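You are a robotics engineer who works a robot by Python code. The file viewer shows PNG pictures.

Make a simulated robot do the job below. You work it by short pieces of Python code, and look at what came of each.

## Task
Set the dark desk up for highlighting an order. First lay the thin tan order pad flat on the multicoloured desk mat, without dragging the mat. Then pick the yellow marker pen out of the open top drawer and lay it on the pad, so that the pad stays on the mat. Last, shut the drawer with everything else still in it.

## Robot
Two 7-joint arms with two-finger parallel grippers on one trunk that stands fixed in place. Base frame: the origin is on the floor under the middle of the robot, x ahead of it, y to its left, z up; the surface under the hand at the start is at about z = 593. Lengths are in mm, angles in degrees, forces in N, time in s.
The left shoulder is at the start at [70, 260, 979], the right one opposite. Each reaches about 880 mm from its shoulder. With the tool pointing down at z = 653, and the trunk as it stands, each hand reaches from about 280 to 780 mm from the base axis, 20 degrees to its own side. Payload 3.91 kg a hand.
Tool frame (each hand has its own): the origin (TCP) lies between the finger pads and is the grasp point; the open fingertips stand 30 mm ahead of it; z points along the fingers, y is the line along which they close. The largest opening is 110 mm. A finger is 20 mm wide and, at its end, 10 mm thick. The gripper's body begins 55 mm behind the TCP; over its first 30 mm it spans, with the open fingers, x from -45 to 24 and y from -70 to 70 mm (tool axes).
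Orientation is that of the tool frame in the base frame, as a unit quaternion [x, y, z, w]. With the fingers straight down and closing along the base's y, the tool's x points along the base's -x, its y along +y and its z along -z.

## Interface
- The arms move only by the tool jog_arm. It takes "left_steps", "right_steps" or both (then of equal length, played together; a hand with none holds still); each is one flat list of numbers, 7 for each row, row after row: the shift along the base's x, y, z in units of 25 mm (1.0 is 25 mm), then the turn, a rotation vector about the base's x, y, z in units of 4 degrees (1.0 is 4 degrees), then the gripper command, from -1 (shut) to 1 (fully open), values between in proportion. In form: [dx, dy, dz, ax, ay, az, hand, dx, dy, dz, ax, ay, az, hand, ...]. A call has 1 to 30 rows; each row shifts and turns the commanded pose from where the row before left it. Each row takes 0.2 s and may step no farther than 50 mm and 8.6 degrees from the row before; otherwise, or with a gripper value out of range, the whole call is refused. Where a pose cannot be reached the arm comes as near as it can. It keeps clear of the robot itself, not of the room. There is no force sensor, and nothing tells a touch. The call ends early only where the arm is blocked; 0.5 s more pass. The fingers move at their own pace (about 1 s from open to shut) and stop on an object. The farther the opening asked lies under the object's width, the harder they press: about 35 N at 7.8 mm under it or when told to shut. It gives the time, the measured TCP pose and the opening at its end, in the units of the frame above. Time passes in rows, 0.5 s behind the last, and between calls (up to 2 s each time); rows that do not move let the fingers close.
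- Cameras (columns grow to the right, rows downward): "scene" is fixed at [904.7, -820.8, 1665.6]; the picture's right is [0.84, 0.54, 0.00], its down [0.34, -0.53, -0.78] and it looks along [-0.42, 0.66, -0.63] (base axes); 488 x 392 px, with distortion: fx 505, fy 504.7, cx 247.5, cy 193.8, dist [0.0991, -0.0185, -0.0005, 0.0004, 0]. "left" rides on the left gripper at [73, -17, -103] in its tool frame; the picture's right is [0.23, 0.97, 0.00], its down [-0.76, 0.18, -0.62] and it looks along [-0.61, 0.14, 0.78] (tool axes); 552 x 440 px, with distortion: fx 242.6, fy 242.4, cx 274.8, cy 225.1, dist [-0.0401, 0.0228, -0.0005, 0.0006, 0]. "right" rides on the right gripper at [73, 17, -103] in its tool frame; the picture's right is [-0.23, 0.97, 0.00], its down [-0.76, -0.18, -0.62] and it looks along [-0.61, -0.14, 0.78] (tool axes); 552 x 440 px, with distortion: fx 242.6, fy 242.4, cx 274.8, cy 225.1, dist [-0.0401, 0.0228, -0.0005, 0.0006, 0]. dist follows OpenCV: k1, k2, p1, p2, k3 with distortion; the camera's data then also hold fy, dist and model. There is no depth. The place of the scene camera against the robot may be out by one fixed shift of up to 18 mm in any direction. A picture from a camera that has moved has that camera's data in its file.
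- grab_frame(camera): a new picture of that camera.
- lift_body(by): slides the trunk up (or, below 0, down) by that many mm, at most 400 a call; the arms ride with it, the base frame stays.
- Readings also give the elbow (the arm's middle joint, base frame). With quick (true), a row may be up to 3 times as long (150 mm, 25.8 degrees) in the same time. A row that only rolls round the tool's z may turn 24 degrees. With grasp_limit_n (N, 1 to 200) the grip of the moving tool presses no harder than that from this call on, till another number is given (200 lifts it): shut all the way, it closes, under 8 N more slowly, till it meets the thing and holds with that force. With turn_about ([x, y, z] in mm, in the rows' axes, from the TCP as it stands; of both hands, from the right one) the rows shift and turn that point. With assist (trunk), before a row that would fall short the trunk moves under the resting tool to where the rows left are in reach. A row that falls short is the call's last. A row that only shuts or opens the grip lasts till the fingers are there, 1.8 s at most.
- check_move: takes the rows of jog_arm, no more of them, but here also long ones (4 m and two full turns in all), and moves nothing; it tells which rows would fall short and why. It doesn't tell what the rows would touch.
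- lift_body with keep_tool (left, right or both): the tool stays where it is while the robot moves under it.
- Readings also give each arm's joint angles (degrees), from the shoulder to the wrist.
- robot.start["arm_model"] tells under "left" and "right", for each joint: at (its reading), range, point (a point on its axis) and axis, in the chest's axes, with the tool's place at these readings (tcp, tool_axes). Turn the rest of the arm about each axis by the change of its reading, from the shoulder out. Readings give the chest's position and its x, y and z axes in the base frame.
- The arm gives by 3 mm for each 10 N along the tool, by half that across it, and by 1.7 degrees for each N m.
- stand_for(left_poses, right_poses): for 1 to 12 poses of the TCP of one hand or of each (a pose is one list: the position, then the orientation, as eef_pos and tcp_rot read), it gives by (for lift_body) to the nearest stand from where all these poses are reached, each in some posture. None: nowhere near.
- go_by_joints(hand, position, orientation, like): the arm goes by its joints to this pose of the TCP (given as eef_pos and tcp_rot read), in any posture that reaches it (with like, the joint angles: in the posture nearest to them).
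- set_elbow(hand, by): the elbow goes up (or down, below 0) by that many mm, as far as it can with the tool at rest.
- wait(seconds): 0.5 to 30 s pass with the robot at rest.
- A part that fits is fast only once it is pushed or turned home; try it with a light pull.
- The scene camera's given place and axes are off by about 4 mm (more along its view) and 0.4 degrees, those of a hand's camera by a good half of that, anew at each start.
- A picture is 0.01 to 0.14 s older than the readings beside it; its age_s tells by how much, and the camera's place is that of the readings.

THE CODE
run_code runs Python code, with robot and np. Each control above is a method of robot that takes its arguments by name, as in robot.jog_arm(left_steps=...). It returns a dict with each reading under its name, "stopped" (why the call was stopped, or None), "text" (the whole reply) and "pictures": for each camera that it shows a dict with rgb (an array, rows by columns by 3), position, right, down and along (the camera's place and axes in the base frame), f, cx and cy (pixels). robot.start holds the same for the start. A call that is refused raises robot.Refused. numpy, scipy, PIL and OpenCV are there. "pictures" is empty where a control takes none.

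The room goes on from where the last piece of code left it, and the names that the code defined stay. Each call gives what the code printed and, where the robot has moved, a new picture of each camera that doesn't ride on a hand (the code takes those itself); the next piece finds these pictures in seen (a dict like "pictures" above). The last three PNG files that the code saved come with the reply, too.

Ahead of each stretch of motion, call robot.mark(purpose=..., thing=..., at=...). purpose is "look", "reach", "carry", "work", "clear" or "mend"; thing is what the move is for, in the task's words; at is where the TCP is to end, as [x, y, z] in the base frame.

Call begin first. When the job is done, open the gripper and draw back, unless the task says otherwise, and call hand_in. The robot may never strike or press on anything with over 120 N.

Request:
begin()

```text
The code runs in /workdir/runs/start0.
clock: 0.0
left_eef_pos: [498.1, 375.2, 1000.3]
left_tcp_rot: [0.001, 1.0, 0.0, 0.0]
left_gripper_width: 110.0
left_joint angles: [-31.1, 146.7, 41.5, 92.4, -81.3, 45.4, 131.6]
left_elbow: [260.6, 451.0, 1249.7]
right_eef_pos: [456.4, 2.1, 995.6]
right_tcp_rot: [0.001, 1.0, -0.001, 0.001]
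right_gripper_width: 110.1
right_joint angles: [145.6, -3.1, -118.5, 91.5, -55.2, 54.7, -172.4]
right_elbow: [296.9, -211.6, 1279.5]
trunk travel left (down, up): [-489.0, 451.0]
chest position: [0.6, 0.7, 978.4]
chest axes: [[1.0, 0.0, -0.0002], [0.0, 1.0, -0.0002], [0.0002, 0.0002, 1.0]]
at 0 s; pictures: scene
```

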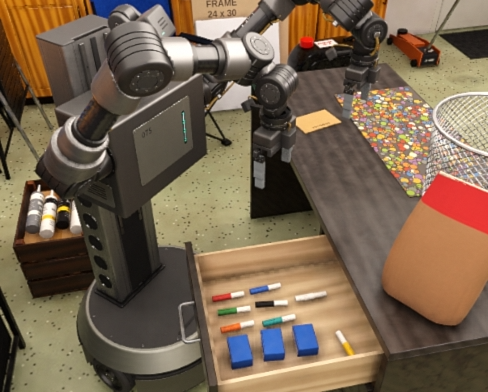

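```python
from PIL import Image
import cv2, json
print({k:(v if k not in('pictures',) else list(v.keys())) for k,v in robot.start.items()})
P={}
for c in ['scene','left','right']:
    r=robot.grab_frame(camera=c)
    p=r['pictures'][c]; P[c]=p
    print(c,{k:v for k,v in p.items() if k!='rgb'})
    im=Image.fromarray(p['rgb']); s=3 if c=='scene' else 2
    im.resize((im.width*s,im.height*s),Image.BICUBIC).save(f'{c}0.png')
```

```text
{'stopped': None, 'text': 'clock: 0.0\nleft_eef_pos: [498.1, 375.2, 1000.3]\nleft_tcp_rot: [0.001, 1.0, 0.0, 0.0]\nleft_gripper_width: 110.0\nleft_joint angles: [-31.1, 146.7, 41.5, 92.4, -81.3, 45.4, 131.6]\nleft_elbow: [260.6, 451.0, 1249.7]\nright_eef_pos: [456.4, 2.1, 995.6]\nright_tcp_rot: [0.001, 1.0, -0.001, 0.001]\nright_gripper_width: 110.1\nright_joint angles: [145.6, -3.1, -118.5, 91.5, -55.2, 54.7, -172.4]\nright_elbow: [296.9, -211.6, 1279.5]\ntrunk travel left (down, up): [-489.0, 451.0]\nchest position: [0.6, 0.7, 978.4]\nchest axes: [[1.0, 0.0, -0.0002], [0.0, 1.0, -0.0002], [0.0002, 0.0002, 1.0]]', 'clock': 0.0, 'left_eef_pos': [498.1, 375.2, 1000.3], 'left_tcp_rot': [0.001, 1.0, 0.0, 0.0], 'left_gripper_width': 110.0, 'left_joint angles': [-31.1, 146.7, 41.5, 92.4, -81.3, 45.4, 131.6], 'left_elbow': [260.6, 451.0, 1249.7], 'right_eef_pos': [456.4, 2.1, 995.6], 'right_tcp_rot': [0.001, 1.0, -0.001, 0.001], 'right_gripper_width': 110.1, 'right_joint angles': [145.6, -3.1, -118.5, 91.5, -55.2, 54.7, -172.4], 'right_elbow': [296.9, -211.6, 1279.5], 'trunk travel left (down, up)': [-489.0, 451.0], 'chest position': [0.6, 0.7, 978.4], 'chest axes': [[1.0, 0.0, -0.0002], [0.0, 1.0, -0.0002], [0.0002, 0.0002, 1.0]], 'pictures': ['scene', 'right', 'left'], 'arm_model': {'left': {'at': [-31.12, 146.68, 41.48, 92.42, -81.33, 45.36,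 131.61], 'range': [[-66.0, 170.0], [-23.0, 147.0], [-147.0, 147.0], [2.0, 144.0], [-84.0, 84.0], [-115.0, 115.0], [-172.0, 172.0]], 'point': [[69.8, 187.6, 0.1], [69.8, 260.0, 0.1], [118.9, 322.3, 81.3], [259.0, 450.7, 268.5], [461.5, 333.2, 266.0], [498.1, 374.5, 211.5], [498.1, 374.5, 156.5]], 'axis': [[0.0, -1.0, -0.0002], [0.8561, 0.0001, -0.5167], [-0.4318, -0.5492, -0.7155], [0.3544, 0.6261, -0.6945], [-0.4665, -0.5253, -0.7116], [-0.7477, 0.664, -0.0001], [-0.0002, -0.0001, 1.0]], 'slides': [False, False, False, False, False, False, False], 'tcp': [498.2, 374.5, 21.5], 'tool_axes': [[-1.0, 0.0, -0.0002], [0.0, 1.0, 0.0001], [0.0002, 0.0001, -1.0]]}, 'right': {'at': [145.64, -3.12, -118.49, 91.51, -55.24, 54.67, -172.36], 'range': [[-66.0, 170.0], [-23.0, 147.0], [-147.0, 147.0], [2.0, 144.0], [-84.0, 84.0], [-115.0, 115.0], [-172.0, 172.0]], 'point': [[69.8, -188.0, 0.1], [69.8, -260.3, 0.0], [133.8, -254.1, 93.6], [294.4, -212.5, 302.4], [393.8, -6.9, 251.1], [456.5, 1.5, 206.3], [456.6, 1.5, 151.3]], 'axis': [[0.0, -1.0, -0.0002], [0.8256, 0.0001, -0.5643], [0.5635, 0.0543, 0.8243], [-0.7403, 0.4762, 0.4746], [0.5729, 0.0774, 0.8159], [-0.1331, 0.9911, -0.0006], [0.0002, -0.0006, -1.0]], 'slides': [False, False, False, False, False, False, False], 'tcp': [456.6, 1.4, 16.3], 'tool_axes': [[-1.0, -0.0001, -0.0002], [-0.0001, 1.0, -0.0006], [0.0002, -0.0006, -1.0]]}}}
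scene {'position': array([ 904.7, -820.8, 1665.6]), 'right': array([0.8442, 0.536 , 0.    ]), 'down': array([ 0.3355, -0.5283, -0.78  ]), 'along': array([-0.4181,  0.6584, -0.6258]), 'f': 505.0, 'cx': 247.5, 'cy': 193.8, 'fy': 504.7, 'dist': array([ 0.0991, -0.0185, -0.0005,  0.0004,  0.    ]), 'model': 'radial', 'age_s': 0.016}
left {'position': array([ 424.8,  356.9, 1102.4]), 'right': array([-2.255e-01,  9.742e-01, -6.000e-04]), 'down': array([0.7617, 0.1767, 0.6233]), 'along': array([ 0.6074,  0.1401, -0.782 ]), 'f': 242.6, 'cx': 274.8, 'cy': 225.1, 'fy': 242.4, 'dist': array([-0.0401,  0.0228, -0.0005,  0.0006,  0.    ]), 'model': 'radial', 'age_s': 0.041}
right {'position': array([ 384.1,   18.6, 1099.6]), 'right': array([ 0.2263,  0.9741, -0.0013]), 'down': array([ 0.7617, -0.1761,  0.6235]), 'along': array([ 0.6071, -0.1422, -0.7818]), 'f': 242.6, 'cx': 274.8, 'cy': 225.1, 'fy': 242.4, 'dist': array([-0.0401,  0.0228, -0.0005,  0.0006,  0.    ]), 'model': 'radial', 'age_s': 0.032}
at 0 s; pictures: scene0.png, left0.png, right0.png
```

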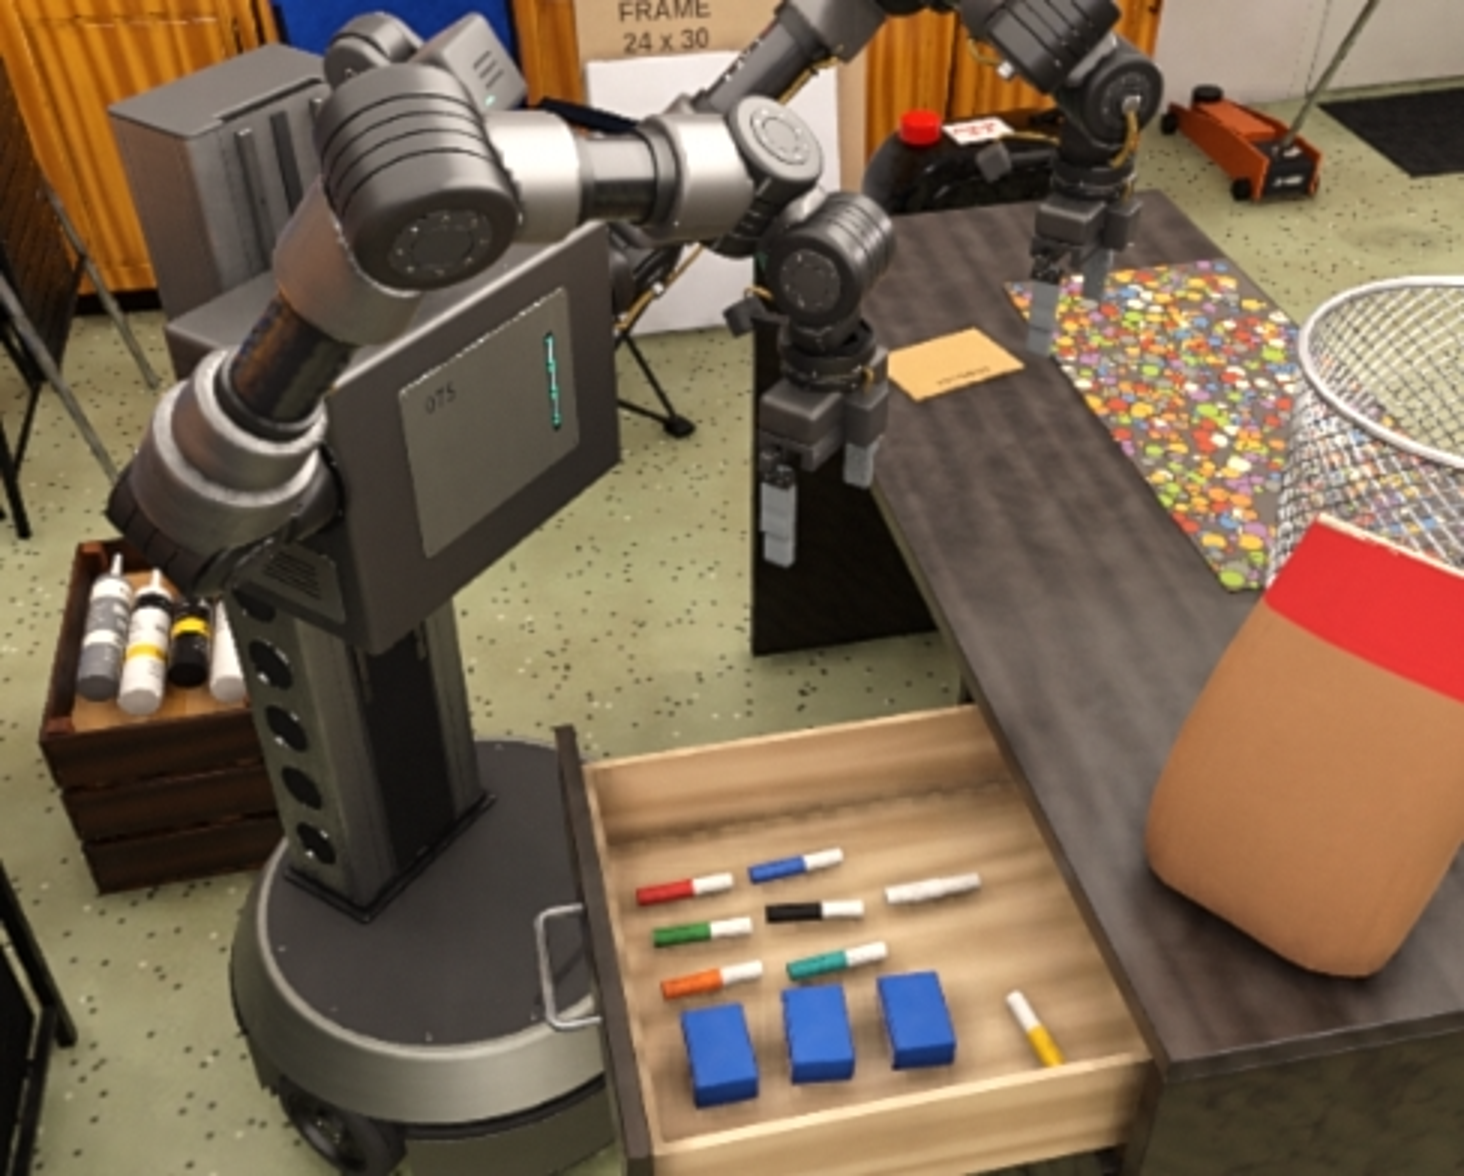

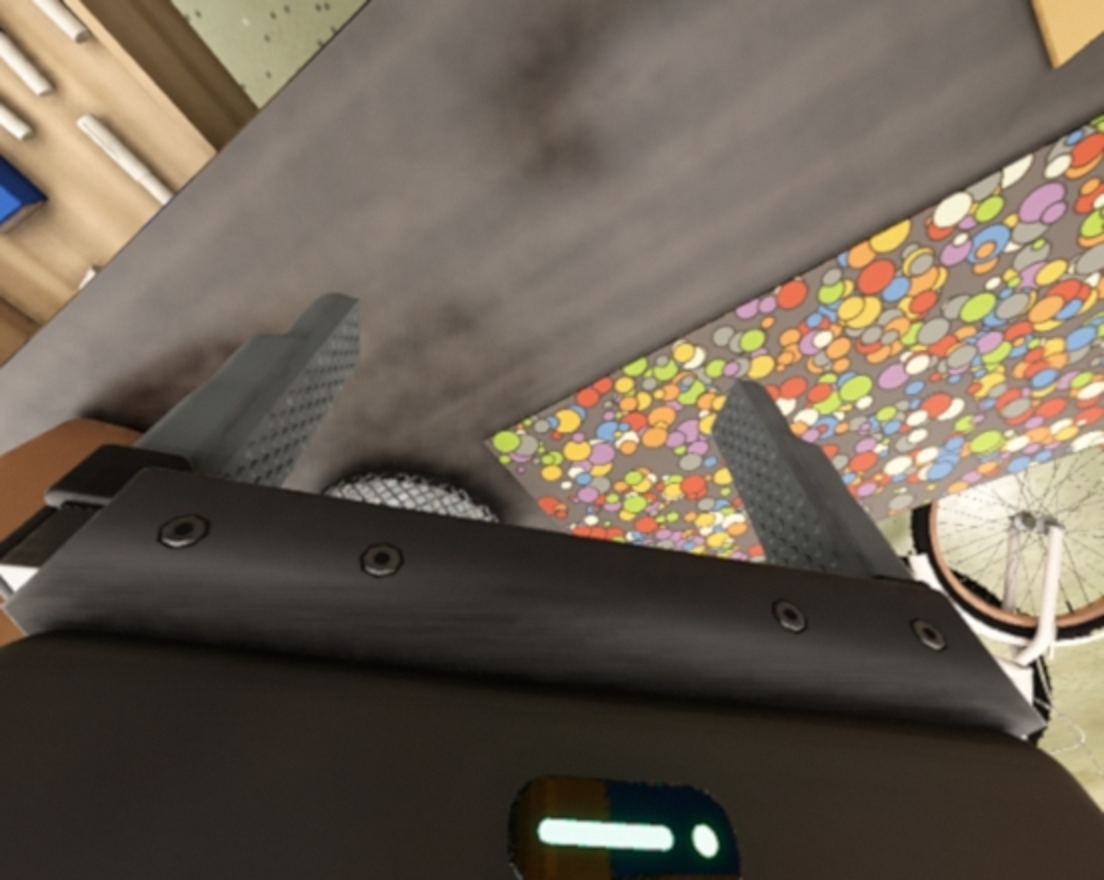

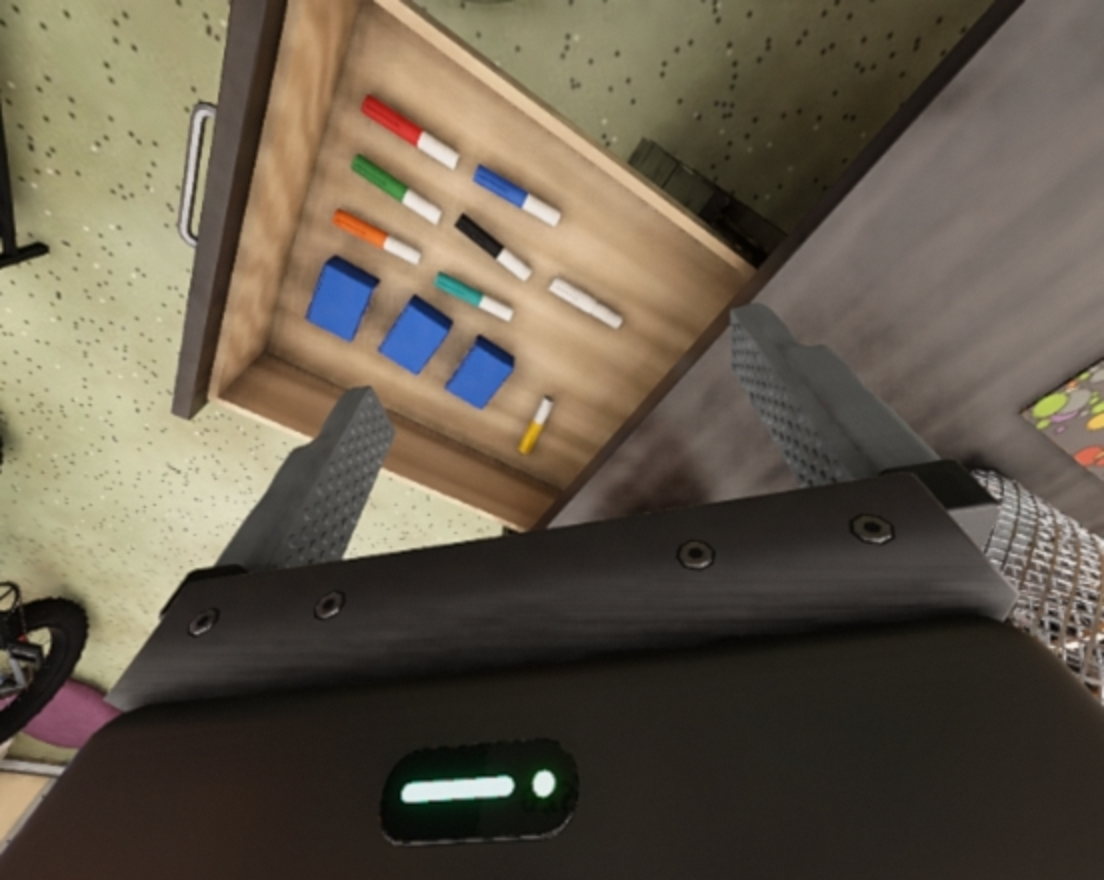

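```python
from scipy.spatial.transform import Rotation as Rot
def ray(p,u,v):
    K=np.array([[p['f'],0,p['cx']],[0,p['fy'],p['cy']],[0,0,1]])
    xy=cv2.undistortPointsIter(np.array([[[u,v]]],float),K,np.array(p['dist'],float),None,None,(3,100,1e-10))[0,0]
    d=xy[0]*np.array(p['right'])+xy[1]*np.array(p['down'])+np.array(p['along'])
    return np.array(p['position'],float),d/np.linalg.norm(d)
def onz(p,u,v,z):
    o,d=ray(p,u,v); return o+d*(z-o[2])/d[2]
def tri(*obs):
    A=np.zeros((3,3));b=np.zeros(3);rs=[]
    for p,u,v in obs:
        o,d=ray(p,u,v);M=np.eye(3)-np.outer(d,d);A+=M;b+=M@o;rs.append((o,M))
    x=np.linalg.solve(A,b)
    return x.round(1),[round(float(np.linalg.norm(M@(x-o))),1) for o,M in rs]
def proj(p,X):
    X=np.atleast_2d(np.array(X,float))-p['position']
    c=np.stack([X@p['right'],X@p['down'],X@p['along']],1)
    K=np.array([[p['f'],0,p['cx']],[0,p['fy'],p['cy']],[0,0,1]])
    return cv2.projectPoints(c,np.zeros(3),np.zeros(3),K,np.array(p['dist'],float))[0][:,0]
def crop(p,box,s,name,grid=10):
    from PIL import ImageDraw
    x0,y0,x1,y1=box
    im=Image.fromarray(p['rgb']).crop(box).resize(((x1-x0)*s,(y1-y0)*s),Image.BICUBIC)
    d=ImageDraw.Draw(im)
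    if grid:
        for x in range((x0//grid+1)*grid,x1,grid):
            X=(x-x0+.5)*s; d.line([X,0,X,8],fill='cyan'); d.text((X+2,8),str(x),fill='cyan')
        for y in range((y0//grid+1)*grid,y1,grid):
            Y=(y-y0+.5)*s; d.line([0,Y,8,Y],fill='cyan'); d.text((10,Y-5),str(y),fill='cyan')
    im.save(name)
def S(u,v,s): return ((u+.5)/s-.5,(v+.5)/s-.5)
sc,L,R=P['scene'],P['left'],P['right']
print('mat corner',tri((sc,*S(1226,590,3)),(L,*S(485,440,2)),(R,*S(1021,411,2))))
print('pad corner',tri((sc,*S(1024,366,3)),(L,*S(1056,67,2))))
print('yellow white end',tri((sc,*S(1014,995,3)),(R,*S(548,398,2))))
print('red end',tri((sc,*S(639,895,3)),(R,*S(366,101,2))))
print('white end',tri((sc,*S(979,880,3)),(R,*S(620,323,2))))
print('drawer far-left',tri((sc,*S(975,706,3)),(R,*S(755,270,2))))
print('drawer near corner inner',tri((sc,*S(660,1147,3)),(R,*S(217,398,2))))
print('front near corner',tri((sc,*S(1150,1058,3)),(R,*S(530,528,2))))
crop(sc,(270,80,370,150),12,'a.png')
crop(sc,(170,220,400,392),6,'b.png')
crop(R,(180,130,330,280),8,'c.png')
```

```text
mat corner (array([691.1, 357.3, 763.7]), [2.3, 2.4, 3.8])
pad corner (array([366.6, 618.8, 774.2]), [1.1, 1.1])
yellow white end (array([681.3, -54.2, 616.3]), [0.6, 0.6])
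red end (array([ 365.5, -135.2,  616.8]), [4.0, 4.0])
white end (array([606.3,  40.4, 616.9]), [1.7, 1.7])
drawer far-left (array([542.2, 146.9, 710.7]), [1.8, 1.8])
drawer near corner inner (array([ 550.4, -359.7,  702.3]), [5.6, 5.6])
front near corner (array([ 804.4, -107.2,  697.8]), [3.1, 3.1])
at 0 s; pictures: a.png, b.png, c.png
```

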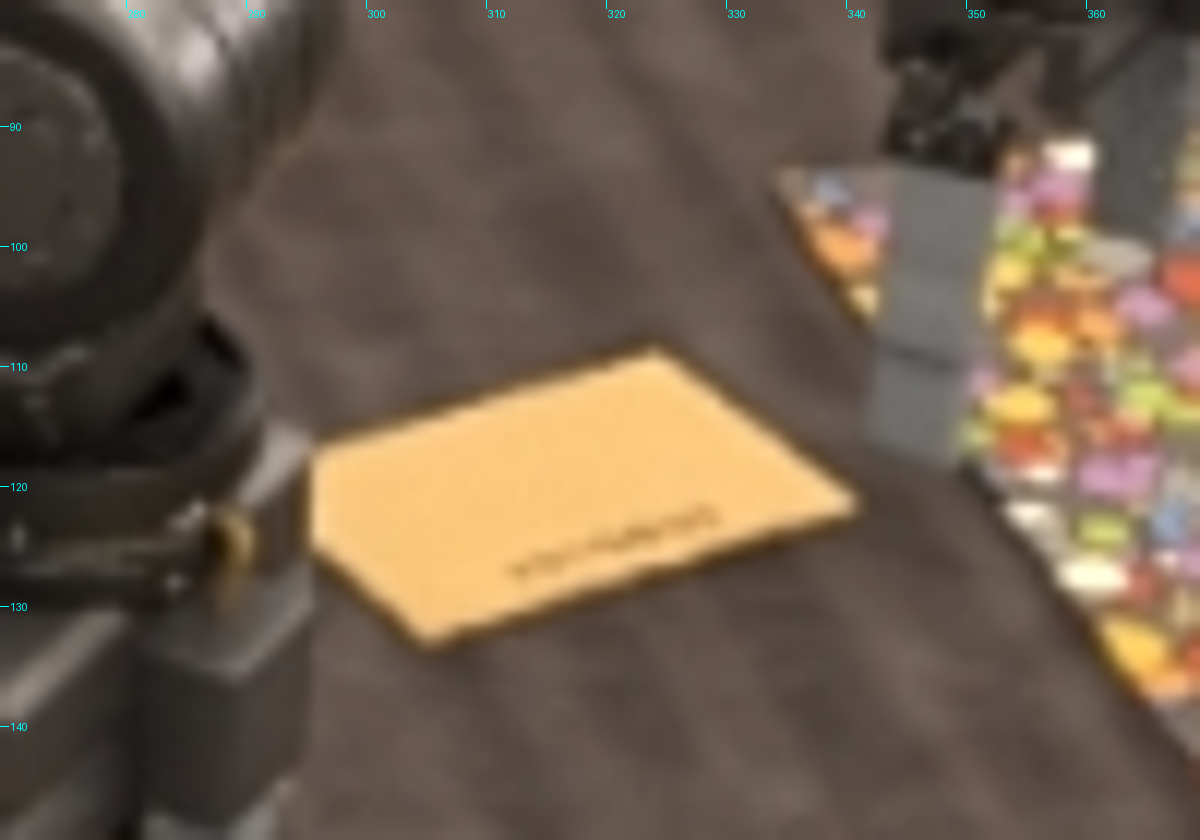

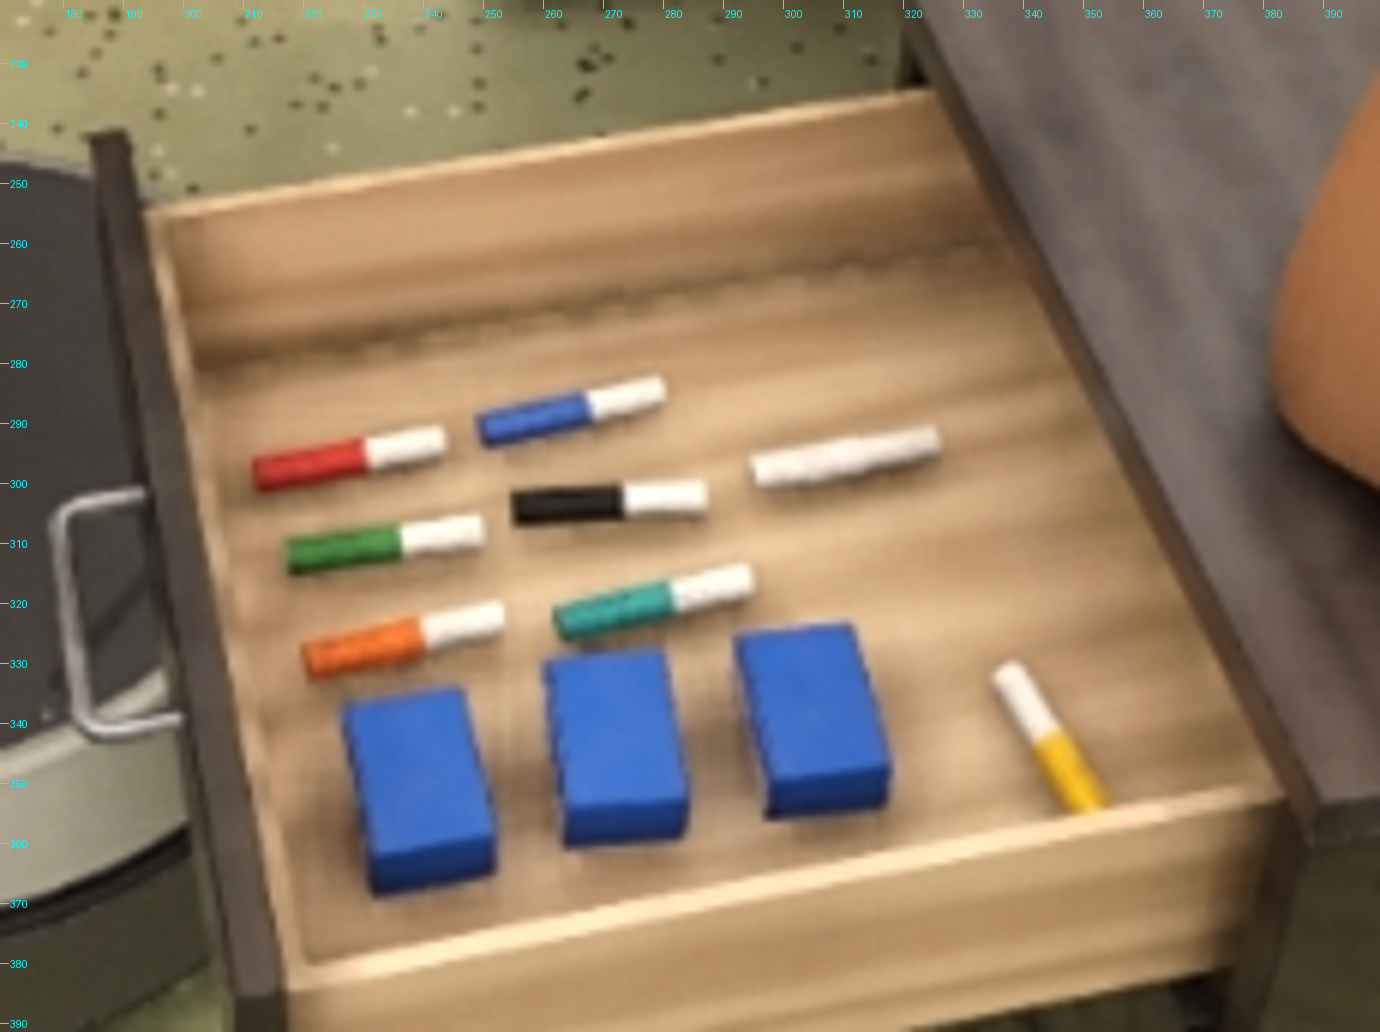

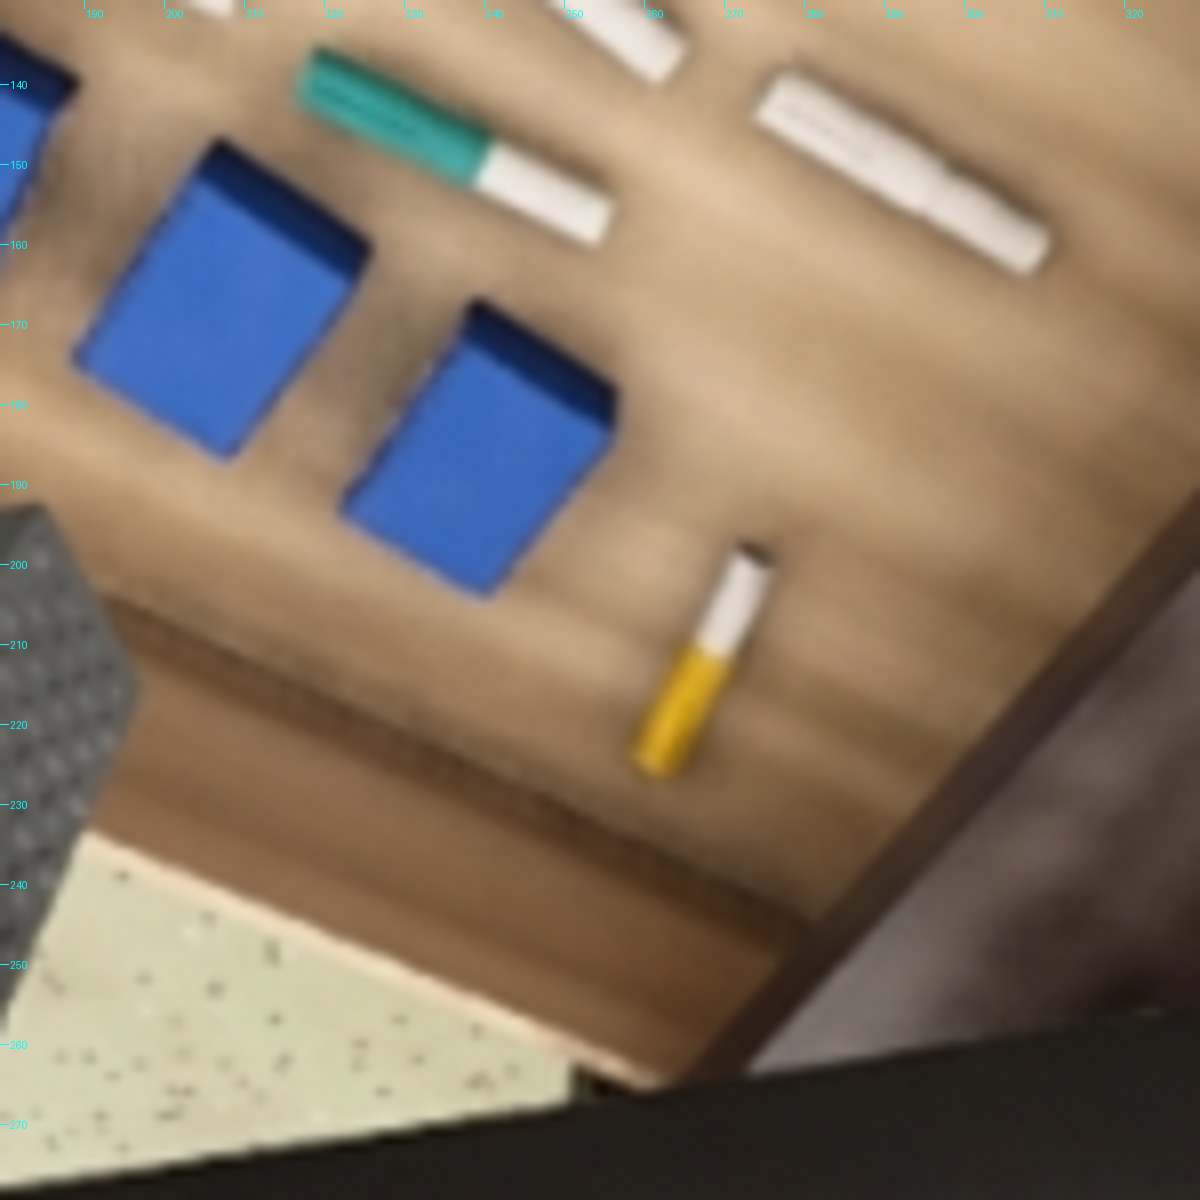

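```python
print('mat corner LR',tri((L,*S(485,440,2)),(R,*S(1021,411,2))))
print('white marker L end',tri((L,*S(85,120,2)),(R,*S(555,285,2))))
print('blue end',tri((L,*S(80,34,2)),(R,*S(556,218,2))))
print('black end',tri((L,*S(45,88,2)),(R,*S(526,274,2))))
print('teal end',tri((L,*S(25,131,2)),(R,*S(509,314,2))))
def top(p,z,xr,yr,s=1.0):
    # image: up = +x, left = +y
    xs=np.arange(xr[1],xr[0],-1/s); ys=np.arange(yr[1],yr[0],-1/s)
    X,Y=np.meshgrid(xs,ys,indexing='ij')
    pts=np.stack([X.ravel(),Y.ravel(),np.full(X.size,z)],1)
    c=pts-p['position']; c=np.stack([c@p['right'],c@p['down'],c@p['along']],1)
    x=c[:,0]/c[:,2];y=c[:,1]/c[:,2];k1,k2,p1,p2,k3=p['dist'];r2=x*x+y*y
    f=1+k1*r2+k2*r2*r2
    u=(x*f+2*p1*x*y+p2*(r2+2*x*x))*p['f']+p['cx'];v=(y*f+p1*(r2+2*y*y)+2*p2*x*y)*p['fy']+p['cy']
    bad=(c[:,2]<=0)|(r2>3); u[bad]=-10
    im=cv2.remap(p['rgb'],u.reshape(X.shape).astype('f4'),v.reshape(X.shape).astype('f4'),cv2.INTER_CUBIC)
    im=im.copy()
    g=100 if s<2 else (50 if s<4 else 20)
    for x in range(int(np.ceil(xr[0]/g))*g,int(xr[1]),g):
        r=int(round((xr[1]-x)*s)); cv2.putText(im,f'x{x}',(2,r-2),0,.4,(0,255,255),1)
        for y in range(int(np.ceil(yr[0]/g))*g,int(yr[1]),g):
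            cc=int(round((yr[1]-y)*s)); cv2.drawMarker(im,(cc,r),(0,255,255),cv2.MARKER_CROSS,7,1)
    for y in range(int(np.ceil(yr[0]/g))*g,int(yr[1]),g):
        cc=int(round((yr[1]-y)*s)); cv2.putText(im,f'y{y}',(cc-12,12),0,.4,(0,255,255),1)
    return im
Image.fromarray(top(sc,762,(-100,1100),(-500,1200),0.8)).save('a.png')
Image.fromarray(top(L,762,(-100,1100),(-500,1200),0.8)).save('b.png')
Image.fromarray(top(R,762,(-100,1100),(-500,1200),0.8)).save('c.png')
```

```text
mat corner LR (array([696.2, 359. , 757.5]), [1.8, 1.8])
white marker L end (array([548.9, -15.7, 617.6]), [3.5, 3.5])
blue end (array([490.7,  -1.5, 611.1]), [2.3, 2.3])
black end (array([534.4, -42. , 611.3]), [2.8, 2.8])
teal end (array([570.4, -69.9, 612.9]), [2.7, 2.7])
at 0 s; pictures: a.png, b.png, c.png
```

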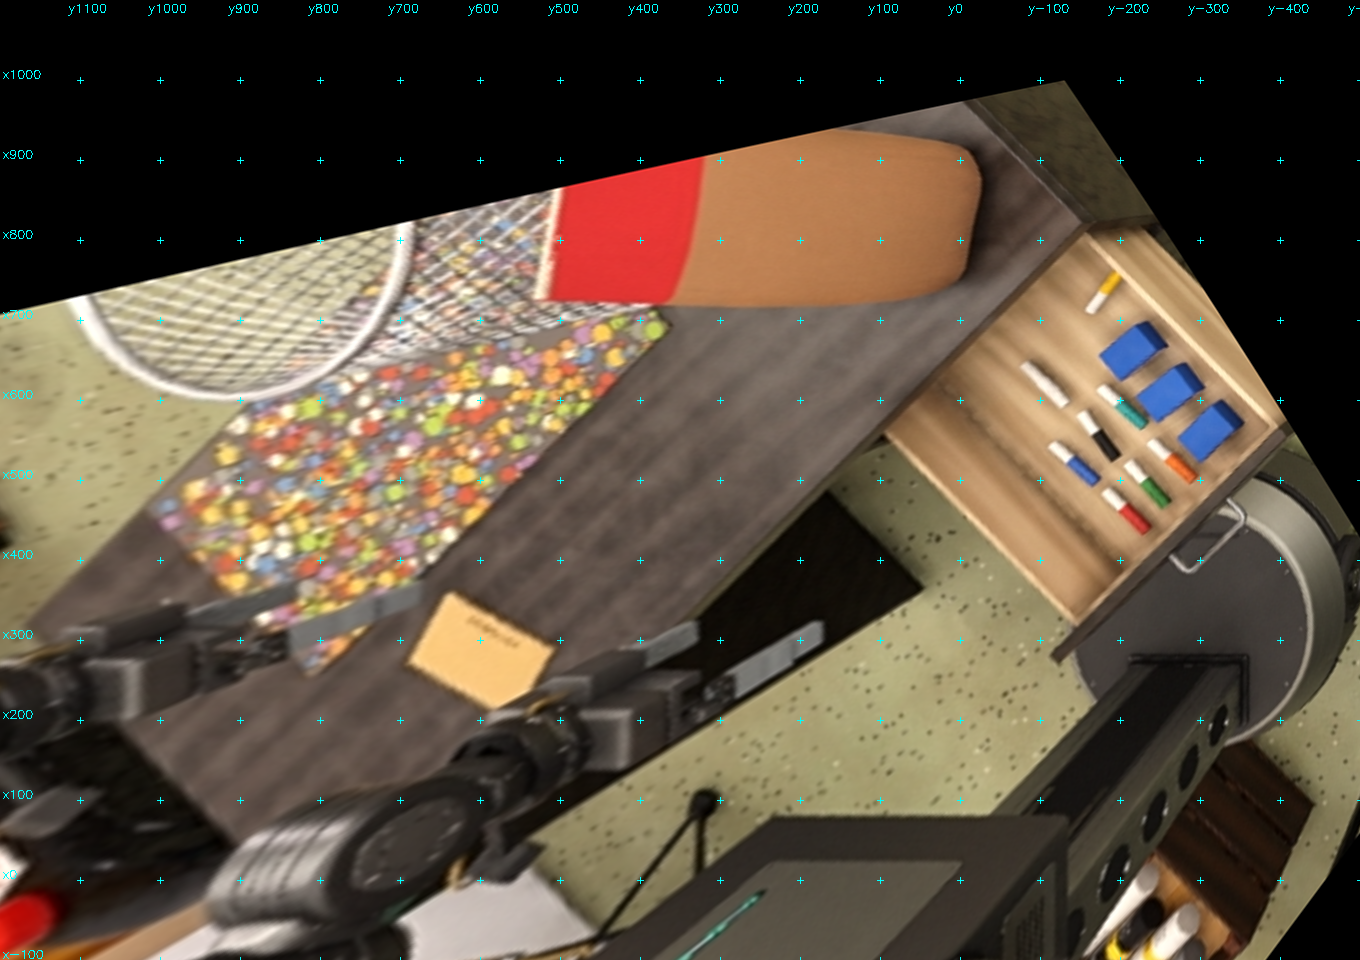

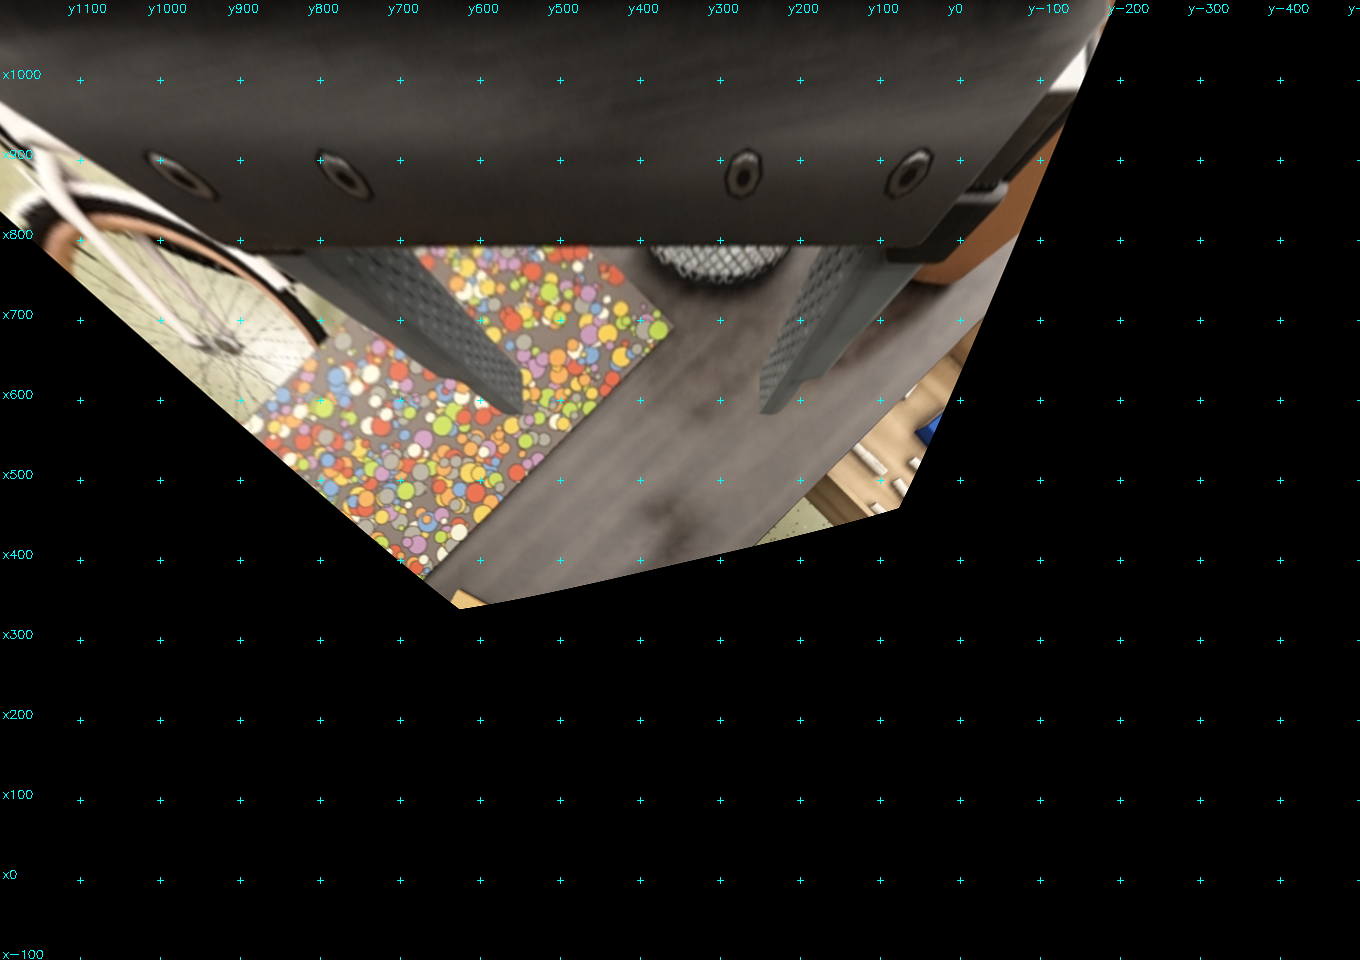

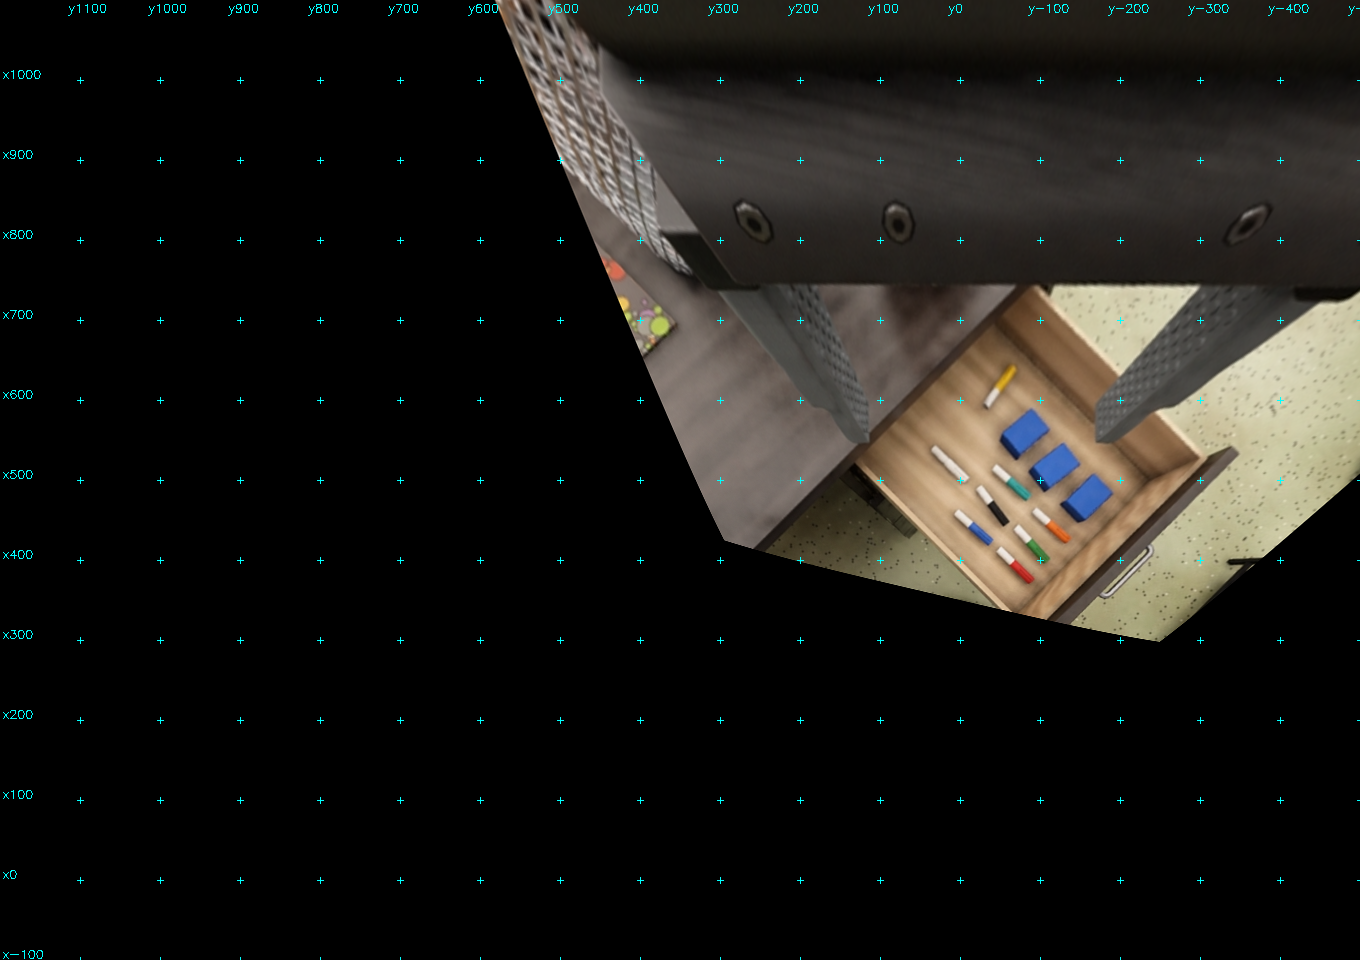

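```python
for z in (758,765,772):
    c=[onz(sc,u,v,z) for u,v in [(324.2,108.2),(341.3,121.0),(305.2,133.2)]]
    print(z,np.round(c,1),np.linalg.norm(c[0]-c[1]),np.linalg.norm(c[1]-c[2]))
crop(L,(490,0,552,80),12,'a.png')
crop(L,(220,170,320,270),10,'b.png')
crop(R,(480,160,552,250),10,'c.png')
```

```text
758 [[267.2 700.6 758. ]
 [356.7 650.5 758. ]
 [287.5 513.4 758. ]] 102.62631162295791 153.57058238297364
765 [[272.1 688.9 765. ]
 [360.9 639.2 765. ]
 [292.2 503.1 765. ]] 101.83479092952392 152.38614642365144
772 [[277.  677.2 772. ]
 [365.2 627.8 772. ]
 [297.  492.9 772. ]] 101.04327023608992 151.20171046432932
at 0 s; pictures: a.png, b.png, c.png
```

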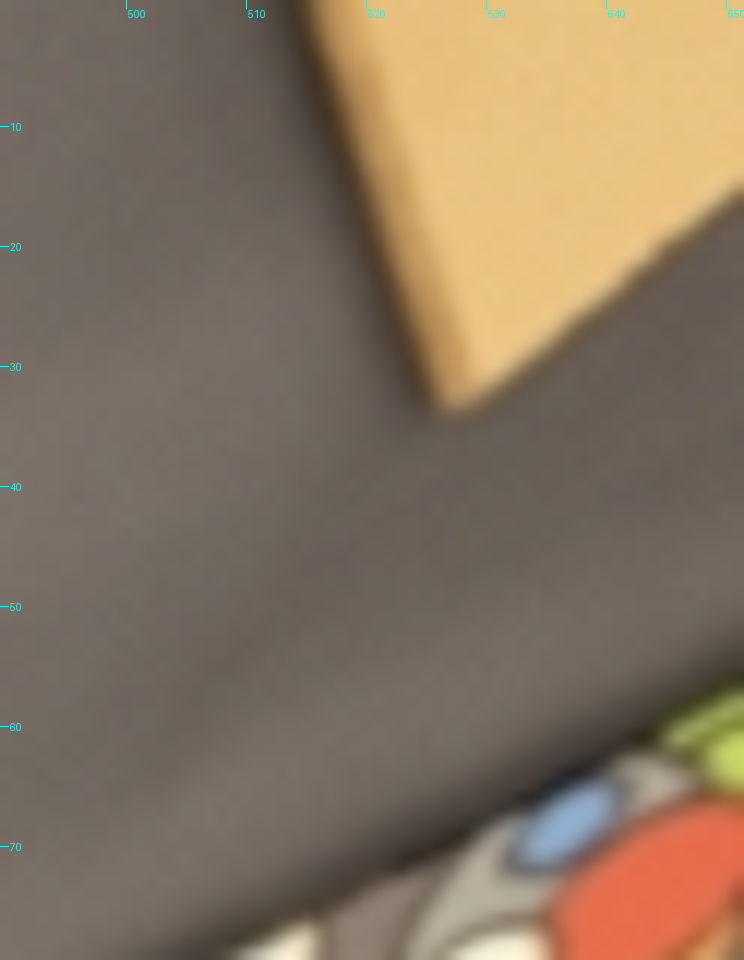

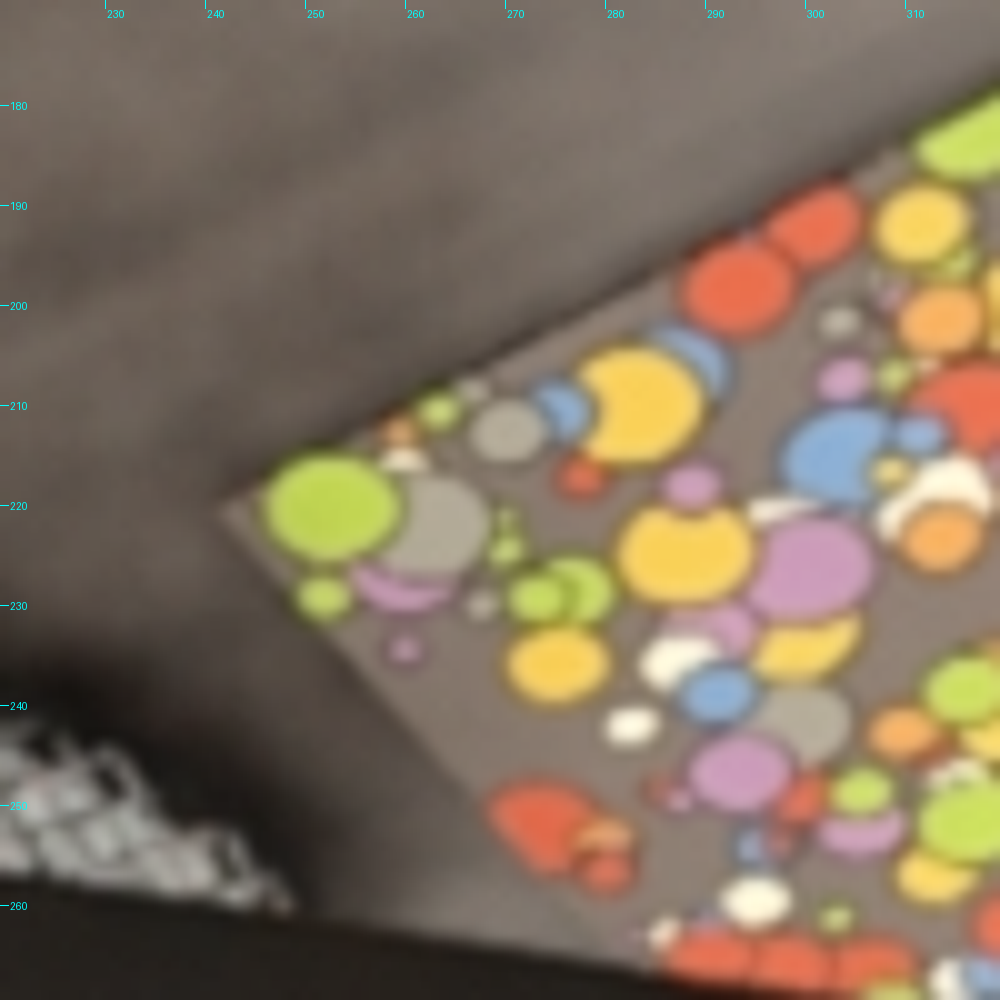

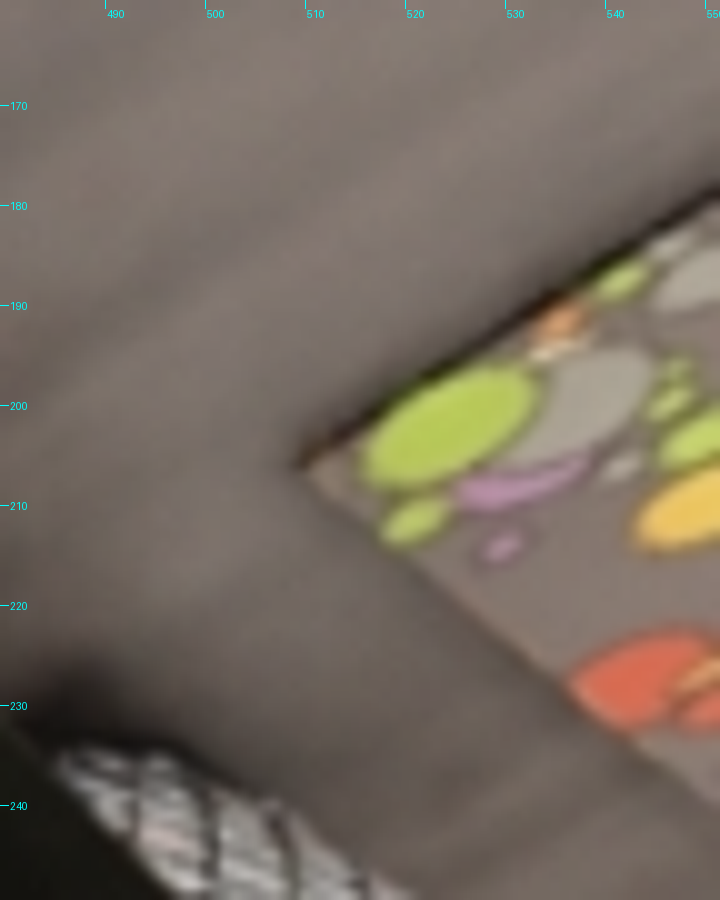

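```python
from scipy.optimize import least_squares
AM=robot.start['arm_model']
def fk(side,q,chest=np.array([0.6,0.7,978.4]),full=False):
    m=AM[side]; T=np.eye(4); pts=[]
    for i in range(7):
        a=np.array(m['axis'][i]);a=a/np.linalg.norm(a);p=np.array(m['point'][i])
        pts.append(T[:3,:3]@p+T[:3,3]+chest)
        Rm=Rot.from_rotvec(a*np.radians(q[i]-m['at'][i])).as_matrix()
        Ti=np.eye(4);Ti[:3,:3]=Rm;Ti[:3,3]=p-Rm@p;T=T@Ti
    pos=T[:3,:3]@np.array(m['tcp'])+T[:3,3]+chest
    Rm=T[:3,:3]@np.array(m['tool_axes']).T
    return (pos,Rm,np.array(pts)) if full else (pos,Rm)
def ik(side,pos,Rm,q0,chest=np.array([0.6,0.7,978.4]),w=0.02):
    rg=np.array(AM[side]['range'])
    def f(q):
        p,r=fk(side,q,chest)
        return np.r_[p-pos,200*Rot.from_matrix(r@Rm.T).as_rotvec(),w*(q-q0)]
    s=least_squares(f,np.clip(q0,rg[:,0]+.1,rg[:,1]-.1),bounds=(rg[:,0],rg[:,1]))
    return s.x,np.linalg.norm(s.fun[:6])
def down(yaw):  # tool straight down, turned by yaw from the start pose
    return Rot.from_euler('z',yaw,degrees=True)*Rot.from_quat([0,1,0,0])
st=dict(robot.start)
def pose(side,r=None):
    r=r or st
    return np.array(r[side+'_eef_pos'],float),Rot.from_quat(r[side+'_tcp_rot'])
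def rows_lin(p0,R0,p1,R1,n,g=1):
    d=(np.array(p1)-p0)/n/25; a=np.degrees((R1*R0.inv()).as_rotvec())/n/4
    return [float(x) for _ in range(n) for x in [*d,*a,g]]
p0,R0=pose('left')
for yaw in (62,-118):
    rows=rows_lin(p0,R0,[282,596,900],down(yaw),16)+rows_lin(np.array([282,596,900.]),down(yaw),[282,596,790],down(yaw),4)
    r=robot.check_move(left_steps=rows); print(yaw,r['text'])
rng=np.random.default_rng(0)
for yaw in (62,-118):
    print(ik('left',np.array([282,596,790.]),down(yaw).as_matrix(),np.array(st['left_joint angles'])))
```

```text
62 every row is in reach
-118 every row is in reach
(array([ 30.24572795, 106.48731602, -30.33942722, 117.95949664,
       -84.        ,  13.1950542 , 172.        ]), np.float64(1.6025679174801046))
(array([  4.6338231 , 125.67883026, -33.16723607, 120.1750047 ,
       -49.51108659,  18.30715169,  -3.2992283 ]), np.float64(0.032963482865590234))
at 0 s; pictures: scene
```

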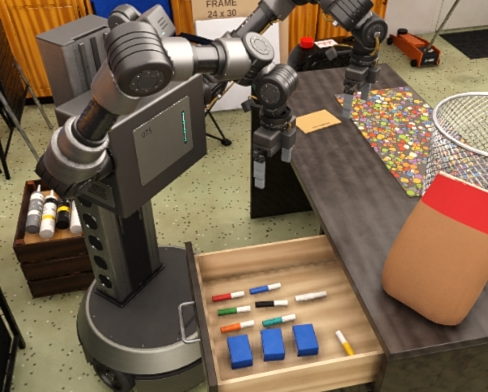

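```python
from scipy.spatial.transform import Slerp
def plan(p0,R0,wps,g0=1,vmax=40,amax=7.5,blend=0.0,nmin=2,ramp=2.0):
    """wps: list of (pos,Rot,grip). Smoothly timed rows through waypoints, corners rounded by blend (in rows)."""
    ps=[np.array(p0,float)]+[np.array(w[0],float) for w in wps]; Rs=[R0]+[w[1] for w in wps]; gs=[g0]+[w[2] for w in wps]
    dur=[max(np.linalg.norm(ps[i+1]-ps[i])/vmax,np.degrees((Rs[i+1]*Rs[i].inv()).magnitude())/amax,1e-3) for i in range(len(wps))]
    t=np.r_[0,np.cumsum(dur)]; T=t[-1]; sl=Slerp(t,Rot.concatenate(Rs))
    n=max(nmin,int(np.ceil(T+ramp)))
    k=np.arange(n)+.5; v=np.minimum(1,np.minimum(k,n-k)/max(ramp,1e-6)); s=np.cumsum(v)/v.sum()*T
    out=[];ps=np.array(ps)
    for x in s:
        x=min(x,T); b=min(blend,x,T-x); xs=np.clip(x+np.linspace(-b,b,9),0,T)
        p=np.array([np.interp(xs,t,ps[:,j]).mean() for j in range(3)])
        out.append((p,sl(xs).mean(),float(np.interp(x,t,gs))))
    return out
def torows(p0,R0,path):
    rows=[];p=np.array(p0,float);Rr=R0
    for q,Q,g in path:
        rows+=[*((q-p)/25),*(np.degrees((Q*Rr.inv()).as_rotvec())/4),g];p=q;Rr=Q
    return [float(x) for x in rows]
CMD={s:[*pose(s),1.0] for s in('left','right')}
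def show(r):
    print(r['stopped'],{k:r[k] for k in r if k.split('_')[0] in('left','right','clock') or k=='chest position'})
def mv(side,wps,check=False,extra={},**kw):
    global st
    p0,R0,g0=CMD[side]
    path=plan(p0,R0,wps,g0,**kw); rows=torows(p0,R0,path)
    c=robot.check_move(**{side+'_steps':rows})
    if check or 'every row is in reach' not in c['text']:
        print(len(path),c['text']); return None
    r=robot.jog_arm(**{side+'_steps':rows},**extra); st=r
    CMD[side]=list(path[-1]); show(r); return r
def snap(c,name=None,s=2):
    p=robot.grab_frame(camera=c)['pictures'][c]
    if name:
        im=Image.fromarray(p['rgb']); im.resize((im.width*s,im.height*s),Image.BICUBIC).save(name)
    return p
robot.mark(purpose='reach',thing='thin tan order pad',at=[282,596,793])
mv('left',[([282,596,900],down(-118),1)])
L1=snap('left','a.png'); st1=st
```

```text
None {'clock': 4.2, 'left_eef_pos': [284.2, 597.0, 900.9], 'left_tcp_rot': [0.857, 0.516, 0.001, 0.001], 'left_gripper_width': 110.0, 'left_joint angles': [14.1, 129.0, -21.1, 115.1, -69.1, 32.2, -8.9], 'left_elbow': [42.3, 560.0, 1211.0], 'right_eef_pos': [456.5, 2.3, 995.5], 'right_tcp_rot': [0.001, 1.0, -0.001, 0.001], 'right_gripper_width': 110.1, 'right_joint angles': [145.6, -3.1, -118.5, 91.5, -55.2, 54.6, -172.3], 'right_elbow': [296.9, -211.6, 1279.5], 'chest position': [0.5, 0.8, 978.7]}
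at 4 s; pictures: scene, a.png
```

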